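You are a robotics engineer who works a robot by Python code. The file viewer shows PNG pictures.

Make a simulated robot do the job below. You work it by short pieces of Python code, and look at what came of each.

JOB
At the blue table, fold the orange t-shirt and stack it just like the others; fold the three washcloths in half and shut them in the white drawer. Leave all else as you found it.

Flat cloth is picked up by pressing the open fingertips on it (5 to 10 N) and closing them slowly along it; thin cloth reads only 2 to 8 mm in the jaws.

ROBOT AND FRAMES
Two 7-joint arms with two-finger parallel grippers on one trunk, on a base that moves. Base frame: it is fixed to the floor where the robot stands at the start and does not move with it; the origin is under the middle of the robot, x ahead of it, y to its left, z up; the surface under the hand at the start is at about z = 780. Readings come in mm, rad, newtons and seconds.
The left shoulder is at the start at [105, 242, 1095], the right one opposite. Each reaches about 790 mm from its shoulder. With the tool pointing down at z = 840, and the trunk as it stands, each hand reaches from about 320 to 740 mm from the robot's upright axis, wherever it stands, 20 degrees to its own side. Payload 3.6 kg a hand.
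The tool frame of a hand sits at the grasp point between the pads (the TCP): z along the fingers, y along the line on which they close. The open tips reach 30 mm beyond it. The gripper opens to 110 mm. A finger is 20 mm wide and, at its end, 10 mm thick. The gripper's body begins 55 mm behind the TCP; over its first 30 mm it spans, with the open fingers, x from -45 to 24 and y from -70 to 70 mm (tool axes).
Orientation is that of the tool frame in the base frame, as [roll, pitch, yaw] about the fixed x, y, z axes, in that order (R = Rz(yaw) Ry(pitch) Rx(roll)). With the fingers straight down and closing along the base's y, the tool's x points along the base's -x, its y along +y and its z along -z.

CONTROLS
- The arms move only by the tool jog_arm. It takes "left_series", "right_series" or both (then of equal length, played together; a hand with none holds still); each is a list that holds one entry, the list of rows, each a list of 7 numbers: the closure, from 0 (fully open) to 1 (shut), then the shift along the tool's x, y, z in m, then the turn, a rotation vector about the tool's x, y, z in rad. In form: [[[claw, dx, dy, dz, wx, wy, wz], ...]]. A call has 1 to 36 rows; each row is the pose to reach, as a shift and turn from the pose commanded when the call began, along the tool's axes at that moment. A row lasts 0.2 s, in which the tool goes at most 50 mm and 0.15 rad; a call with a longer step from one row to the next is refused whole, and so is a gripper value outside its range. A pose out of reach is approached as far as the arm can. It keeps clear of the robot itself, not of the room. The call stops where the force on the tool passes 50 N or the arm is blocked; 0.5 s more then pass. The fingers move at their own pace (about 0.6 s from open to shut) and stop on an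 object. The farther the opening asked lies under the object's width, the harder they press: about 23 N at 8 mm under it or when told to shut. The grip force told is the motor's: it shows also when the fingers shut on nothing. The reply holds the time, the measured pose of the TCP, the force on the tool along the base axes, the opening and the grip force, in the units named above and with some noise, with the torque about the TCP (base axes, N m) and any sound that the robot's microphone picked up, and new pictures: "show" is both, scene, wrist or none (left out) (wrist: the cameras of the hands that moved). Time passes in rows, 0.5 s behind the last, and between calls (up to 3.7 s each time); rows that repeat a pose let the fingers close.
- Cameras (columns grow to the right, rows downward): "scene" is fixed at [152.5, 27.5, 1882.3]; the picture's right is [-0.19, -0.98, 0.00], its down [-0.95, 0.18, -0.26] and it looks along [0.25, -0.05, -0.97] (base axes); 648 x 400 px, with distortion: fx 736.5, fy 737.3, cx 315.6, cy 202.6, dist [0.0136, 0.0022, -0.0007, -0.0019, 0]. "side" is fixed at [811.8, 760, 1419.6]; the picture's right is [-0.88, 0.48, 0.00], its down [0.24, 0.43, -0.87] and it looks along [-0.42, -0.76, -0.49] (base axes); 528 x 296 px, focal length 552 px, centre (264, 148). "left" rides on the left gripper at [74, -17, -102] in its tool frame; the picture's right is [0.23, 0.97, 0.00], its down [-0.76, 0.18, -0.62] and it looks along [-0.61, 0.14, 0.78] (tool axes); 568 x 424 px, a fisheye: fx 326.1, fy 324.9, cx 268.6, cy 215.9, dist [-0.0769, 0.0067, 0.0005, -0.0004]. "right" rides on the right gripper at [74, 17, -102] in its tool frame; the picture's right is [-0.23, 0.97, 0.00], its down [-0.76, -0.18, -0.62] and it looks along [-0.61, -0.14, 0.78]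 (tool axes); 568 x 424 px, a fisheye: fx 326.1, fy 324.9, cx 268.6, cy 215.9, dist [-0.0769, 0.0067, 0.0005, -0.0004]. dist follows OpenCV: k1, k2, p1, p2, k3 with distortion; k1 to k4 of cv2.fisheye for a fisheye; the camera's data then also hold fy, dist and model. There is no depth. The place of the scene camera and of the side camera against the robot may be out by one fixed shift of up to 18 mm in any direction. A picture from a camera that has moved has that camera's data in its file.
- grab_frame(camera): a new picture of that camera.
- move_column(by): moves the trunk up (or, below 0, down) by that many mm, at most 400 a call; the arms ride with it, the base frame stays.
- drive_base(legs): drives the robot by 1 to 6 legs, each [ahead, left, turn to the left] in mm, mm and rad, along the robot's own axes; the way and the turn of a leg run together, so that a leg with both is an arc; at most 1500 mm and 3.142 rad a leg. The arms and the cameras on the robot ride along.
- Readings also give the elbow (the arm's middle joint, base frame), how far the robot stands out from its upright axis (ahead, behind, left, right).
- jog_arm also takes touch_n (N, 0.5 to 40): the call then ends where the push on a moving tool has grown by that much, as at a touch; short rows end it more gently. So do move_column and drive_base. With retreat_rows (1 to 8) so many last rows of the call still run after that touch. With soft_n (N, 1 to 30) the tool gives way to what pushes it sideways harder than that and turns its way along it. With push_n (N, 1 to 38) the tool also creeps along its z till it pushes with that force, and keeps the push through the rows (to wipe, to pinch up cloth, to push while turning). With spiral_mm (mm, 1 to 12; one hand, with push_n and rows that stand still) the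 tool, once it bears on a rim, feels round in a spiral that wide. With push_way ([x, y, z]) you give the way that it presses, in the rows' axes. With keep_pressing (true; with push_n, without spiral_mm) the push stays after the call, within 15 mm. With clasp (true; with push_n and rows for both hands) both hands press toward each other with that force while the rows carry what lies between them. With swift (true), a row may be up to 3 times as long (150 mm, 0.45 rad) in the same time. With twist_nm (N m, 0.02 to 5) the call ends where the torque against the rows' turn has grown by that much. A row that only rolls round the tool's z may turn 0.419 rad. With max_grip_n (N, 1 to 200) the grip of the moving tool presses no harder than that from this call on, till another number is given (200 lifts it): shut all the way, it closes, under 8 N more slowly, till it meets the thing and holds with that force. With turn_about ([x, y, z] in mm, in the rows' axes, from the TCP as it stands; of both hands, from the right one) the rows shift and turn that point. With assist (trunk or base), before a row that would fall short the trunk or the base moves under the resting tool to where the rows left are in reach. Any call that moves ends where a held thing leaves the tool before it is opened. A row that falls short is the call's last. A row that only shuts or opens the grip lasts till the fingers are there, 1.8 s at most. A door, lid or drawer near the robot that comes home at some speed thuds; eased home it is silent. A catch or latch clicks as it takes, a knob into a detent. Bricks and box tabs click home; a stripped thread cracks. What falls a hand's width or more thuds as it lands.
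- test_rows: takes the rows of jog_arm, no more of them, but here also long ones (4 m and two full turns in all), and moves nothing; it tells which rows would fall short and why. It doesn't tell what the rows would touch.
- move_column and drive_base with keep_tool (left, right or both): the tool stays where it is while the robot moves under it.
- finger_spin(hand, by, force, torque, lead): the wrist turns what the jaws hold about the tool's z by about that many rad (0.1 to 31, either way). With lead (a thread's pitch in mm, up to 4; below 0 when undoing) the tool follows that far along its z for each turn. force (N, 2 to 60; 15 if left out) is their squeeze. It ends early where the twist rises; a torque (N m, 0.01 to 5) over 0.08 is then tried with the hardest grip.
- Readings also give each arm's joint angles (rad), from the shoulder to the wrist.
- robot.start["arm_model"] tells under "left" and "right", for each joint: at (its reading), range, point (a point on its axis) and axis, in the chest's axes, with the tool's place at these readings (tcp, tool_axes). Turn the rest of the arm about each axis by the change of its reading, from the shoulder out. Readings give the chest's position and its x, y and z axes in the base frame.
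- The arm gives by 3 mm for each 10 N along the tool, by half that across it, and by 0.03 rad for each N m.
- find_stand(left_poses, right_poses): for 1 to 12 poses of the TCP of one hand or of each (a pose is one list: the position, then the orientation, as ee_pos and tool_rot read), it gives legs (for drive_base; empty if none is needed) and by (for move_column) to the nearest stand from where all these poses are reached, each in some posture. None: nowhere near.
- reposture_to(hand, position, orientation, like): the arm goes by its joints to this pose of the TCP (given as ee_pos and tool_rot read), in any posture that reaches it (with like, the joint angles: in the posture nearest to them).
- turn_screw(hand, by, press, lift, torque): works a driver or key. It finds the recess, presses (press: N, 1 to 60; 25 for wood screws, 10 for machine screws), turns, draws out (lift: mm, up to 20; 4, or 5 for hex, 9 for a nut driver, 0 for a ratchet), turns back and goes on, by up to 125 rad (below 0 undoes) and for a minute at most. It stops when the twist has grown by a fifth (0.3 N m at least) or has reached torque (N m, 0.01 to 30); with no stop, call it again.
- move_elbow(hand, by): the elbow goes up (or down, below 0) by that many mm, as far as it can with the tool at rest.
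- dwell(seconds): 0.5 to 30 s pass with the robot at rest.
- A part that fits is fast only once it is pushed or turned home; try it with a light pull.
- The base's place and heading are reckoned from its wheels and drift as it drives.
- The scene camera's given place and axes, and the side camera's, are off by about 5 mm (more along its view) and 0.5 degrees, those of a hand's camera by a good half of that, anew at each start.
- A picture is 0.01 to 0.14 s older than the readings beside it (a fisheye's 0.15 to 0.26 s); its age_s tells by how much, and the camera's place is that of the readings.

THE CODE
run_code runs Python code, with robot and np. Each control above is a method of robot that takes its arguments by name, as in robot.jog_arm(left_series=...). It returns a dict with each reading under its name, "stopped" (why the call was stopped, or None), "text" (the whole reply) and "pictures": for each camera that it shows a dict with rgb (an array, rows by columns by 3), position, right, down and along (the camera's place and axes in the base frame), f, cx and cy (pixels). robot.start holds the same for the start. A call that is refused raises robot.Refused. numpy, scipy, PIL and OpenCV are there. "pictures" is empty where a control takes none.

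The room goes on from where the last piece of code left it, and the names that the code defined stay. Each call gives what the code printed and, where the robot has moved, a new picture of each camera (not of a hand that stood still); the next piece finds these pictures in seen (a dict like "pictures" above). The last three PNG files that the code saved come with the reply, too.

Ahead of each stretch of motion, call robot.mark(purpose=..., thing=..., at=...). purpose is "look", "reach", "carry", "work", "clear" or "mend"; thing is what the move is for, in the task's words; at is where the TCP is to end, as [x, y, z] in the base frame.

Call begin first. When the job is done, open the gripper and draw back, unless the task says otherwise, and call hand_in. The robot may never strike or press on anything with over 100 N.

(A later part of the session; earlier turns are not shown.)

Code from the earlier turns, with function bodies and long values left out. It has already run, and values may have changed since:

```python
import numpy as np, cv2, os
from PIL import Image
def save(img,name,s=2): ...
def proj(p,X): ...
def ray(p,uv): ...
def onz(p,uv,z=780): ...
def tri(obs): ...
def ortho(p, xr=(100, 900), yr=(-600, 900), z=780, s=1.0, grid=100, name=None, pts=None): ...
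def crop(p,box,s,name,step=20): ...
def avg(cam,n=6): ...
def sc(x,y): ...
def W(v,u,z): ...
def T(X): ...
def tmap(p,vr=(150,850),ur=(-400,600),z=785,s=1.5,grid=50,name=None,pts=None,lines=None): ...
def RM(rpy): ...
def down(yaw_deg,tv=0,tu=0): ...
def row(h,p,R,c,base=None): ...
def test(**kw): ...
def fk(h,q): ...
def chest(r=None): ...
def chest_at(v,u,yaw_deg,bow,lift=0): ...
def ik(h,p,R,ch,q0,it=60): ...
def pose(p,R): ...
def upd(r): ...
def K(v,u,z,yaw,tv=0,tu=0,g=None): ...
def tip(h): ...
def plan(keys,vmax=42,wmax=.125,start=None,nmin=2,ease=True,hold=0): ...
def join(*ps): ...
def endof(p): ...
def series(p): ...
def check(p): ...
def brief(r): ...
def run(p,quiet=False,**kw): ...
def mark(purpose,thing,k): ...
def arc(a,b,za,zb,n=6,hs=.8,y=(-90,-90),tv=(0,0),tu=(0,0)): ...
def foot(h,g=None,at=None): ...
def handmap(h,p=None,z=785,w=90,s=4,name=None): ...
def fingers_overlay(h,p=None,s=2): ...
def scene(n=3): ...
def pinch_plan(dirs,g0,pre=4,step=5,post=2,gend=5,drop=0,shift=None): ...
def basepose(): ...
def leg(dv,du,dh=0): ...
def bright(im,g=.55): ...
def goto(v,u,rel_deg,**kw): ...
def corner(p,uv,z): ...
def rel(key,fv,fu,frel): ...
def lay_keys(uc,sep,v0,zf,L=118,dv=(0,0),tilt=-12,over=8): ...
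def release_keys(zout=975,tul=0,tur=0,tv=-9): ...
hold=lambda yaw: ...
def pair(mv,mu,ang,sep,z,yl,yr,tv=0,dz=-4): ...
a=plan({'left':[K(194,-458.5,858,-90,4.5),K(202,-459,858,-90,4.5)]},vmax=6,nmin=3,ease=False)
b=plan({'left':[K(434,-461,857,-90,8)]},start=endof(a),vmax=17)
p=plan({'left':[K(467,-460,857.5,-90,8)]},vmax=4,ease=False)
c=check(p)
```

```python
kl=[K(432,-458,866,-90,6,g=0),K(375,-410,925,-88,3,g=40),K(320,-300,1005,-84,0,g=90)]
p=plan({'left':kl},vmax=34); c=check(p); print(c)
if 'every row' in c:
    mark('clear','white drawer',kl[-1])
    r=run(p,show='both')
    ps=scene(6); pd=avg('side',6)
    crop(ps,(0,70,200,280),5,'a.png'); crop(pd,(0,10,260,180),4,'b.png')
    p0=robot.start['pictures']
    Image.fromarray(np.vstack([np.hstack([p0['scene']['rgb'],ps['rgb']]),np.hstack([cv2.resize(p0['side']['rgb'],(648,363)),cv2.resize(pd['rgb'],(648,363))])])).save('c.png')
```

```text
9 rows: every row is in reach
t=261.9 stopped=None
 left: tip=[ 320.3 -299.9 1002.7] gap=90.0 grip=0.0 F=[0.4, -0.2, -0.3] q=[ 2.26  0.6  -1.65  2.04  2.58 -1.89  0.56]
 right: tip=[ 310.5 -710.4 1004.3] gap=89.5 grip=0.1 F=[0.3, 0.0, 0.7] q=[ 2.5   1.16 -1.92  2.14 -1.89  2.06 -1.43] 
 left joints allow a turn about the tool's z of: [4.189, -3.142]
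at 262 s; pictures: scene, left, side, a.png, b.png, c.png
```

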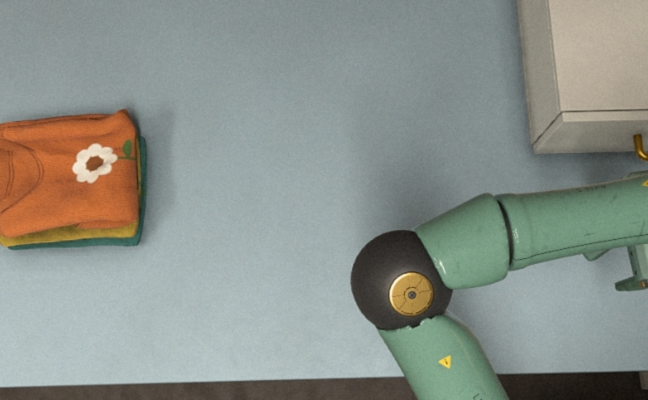

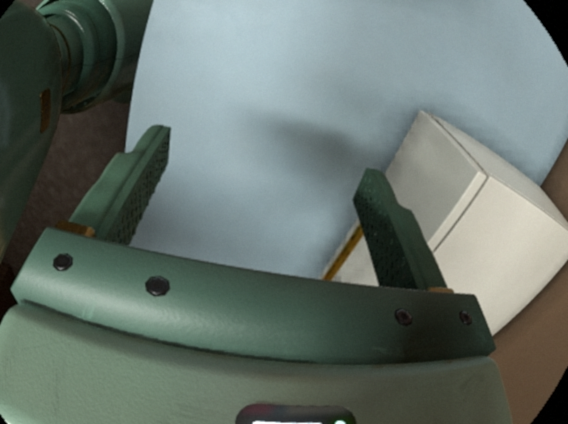

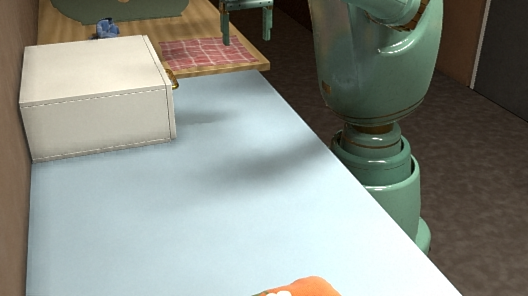

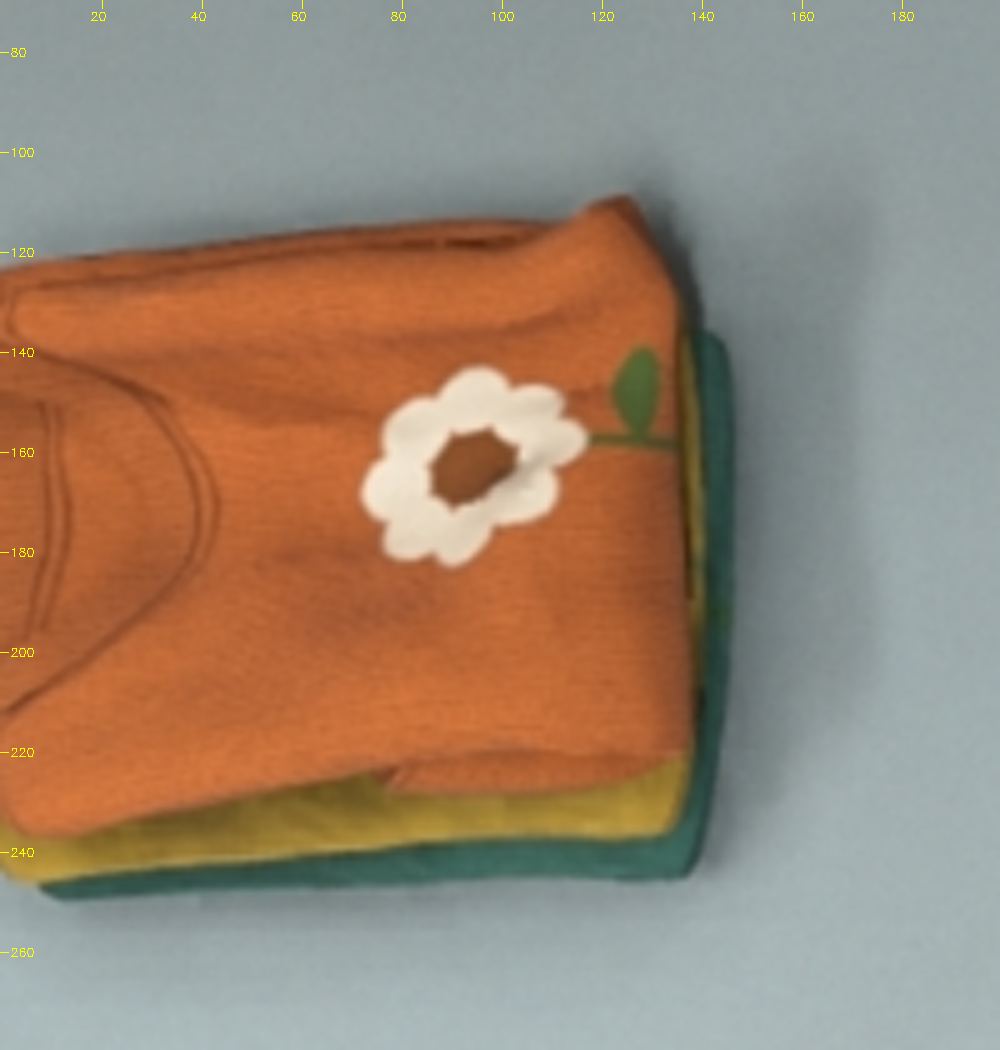

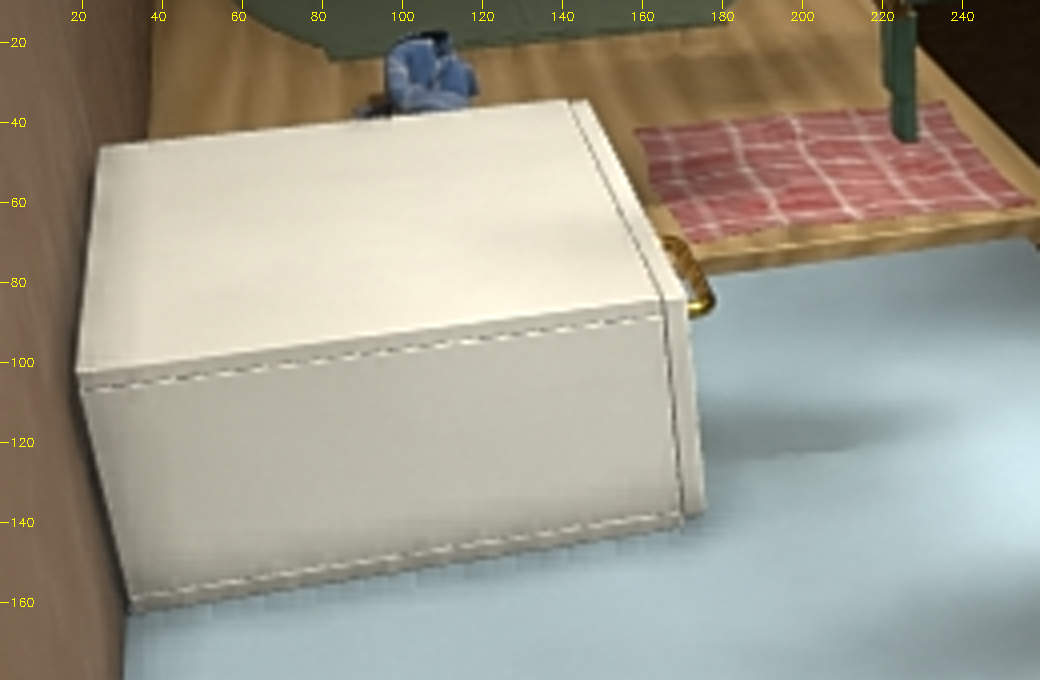

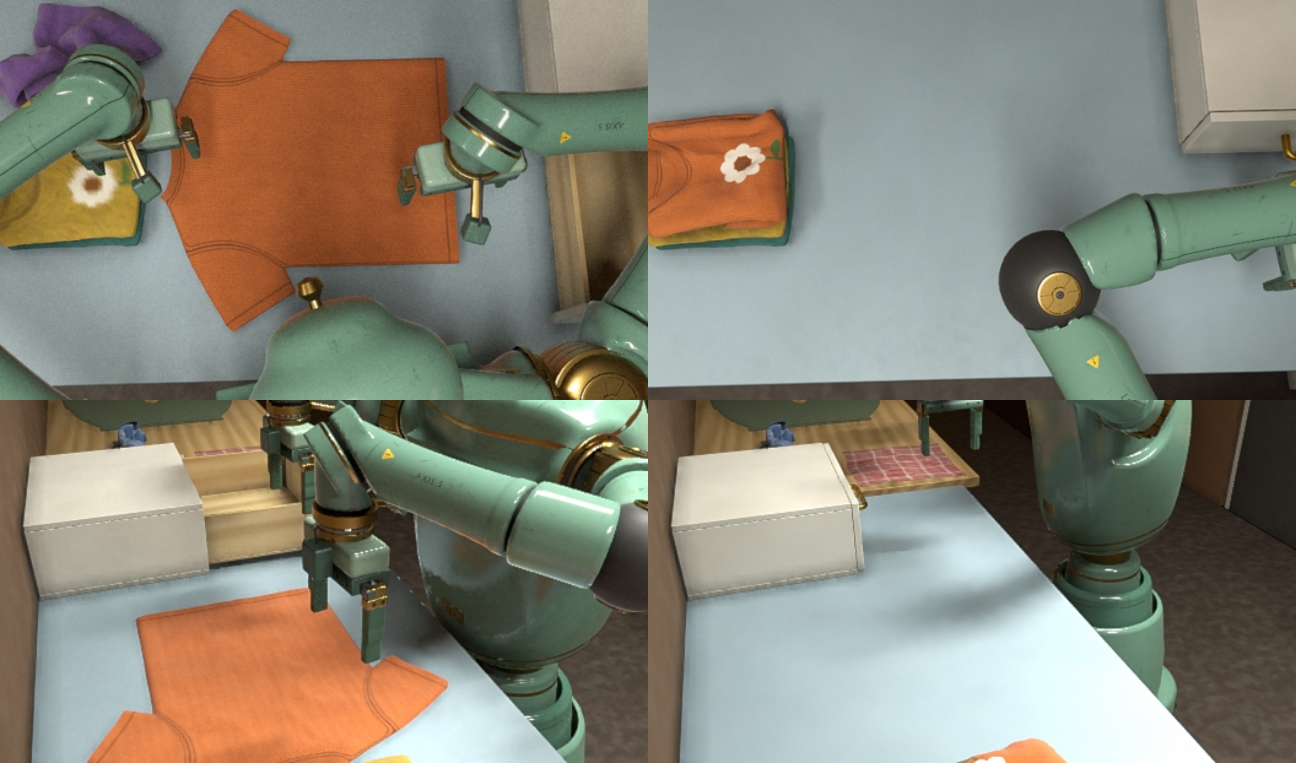

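Request:
hand_in()

```text
Handed in.
```

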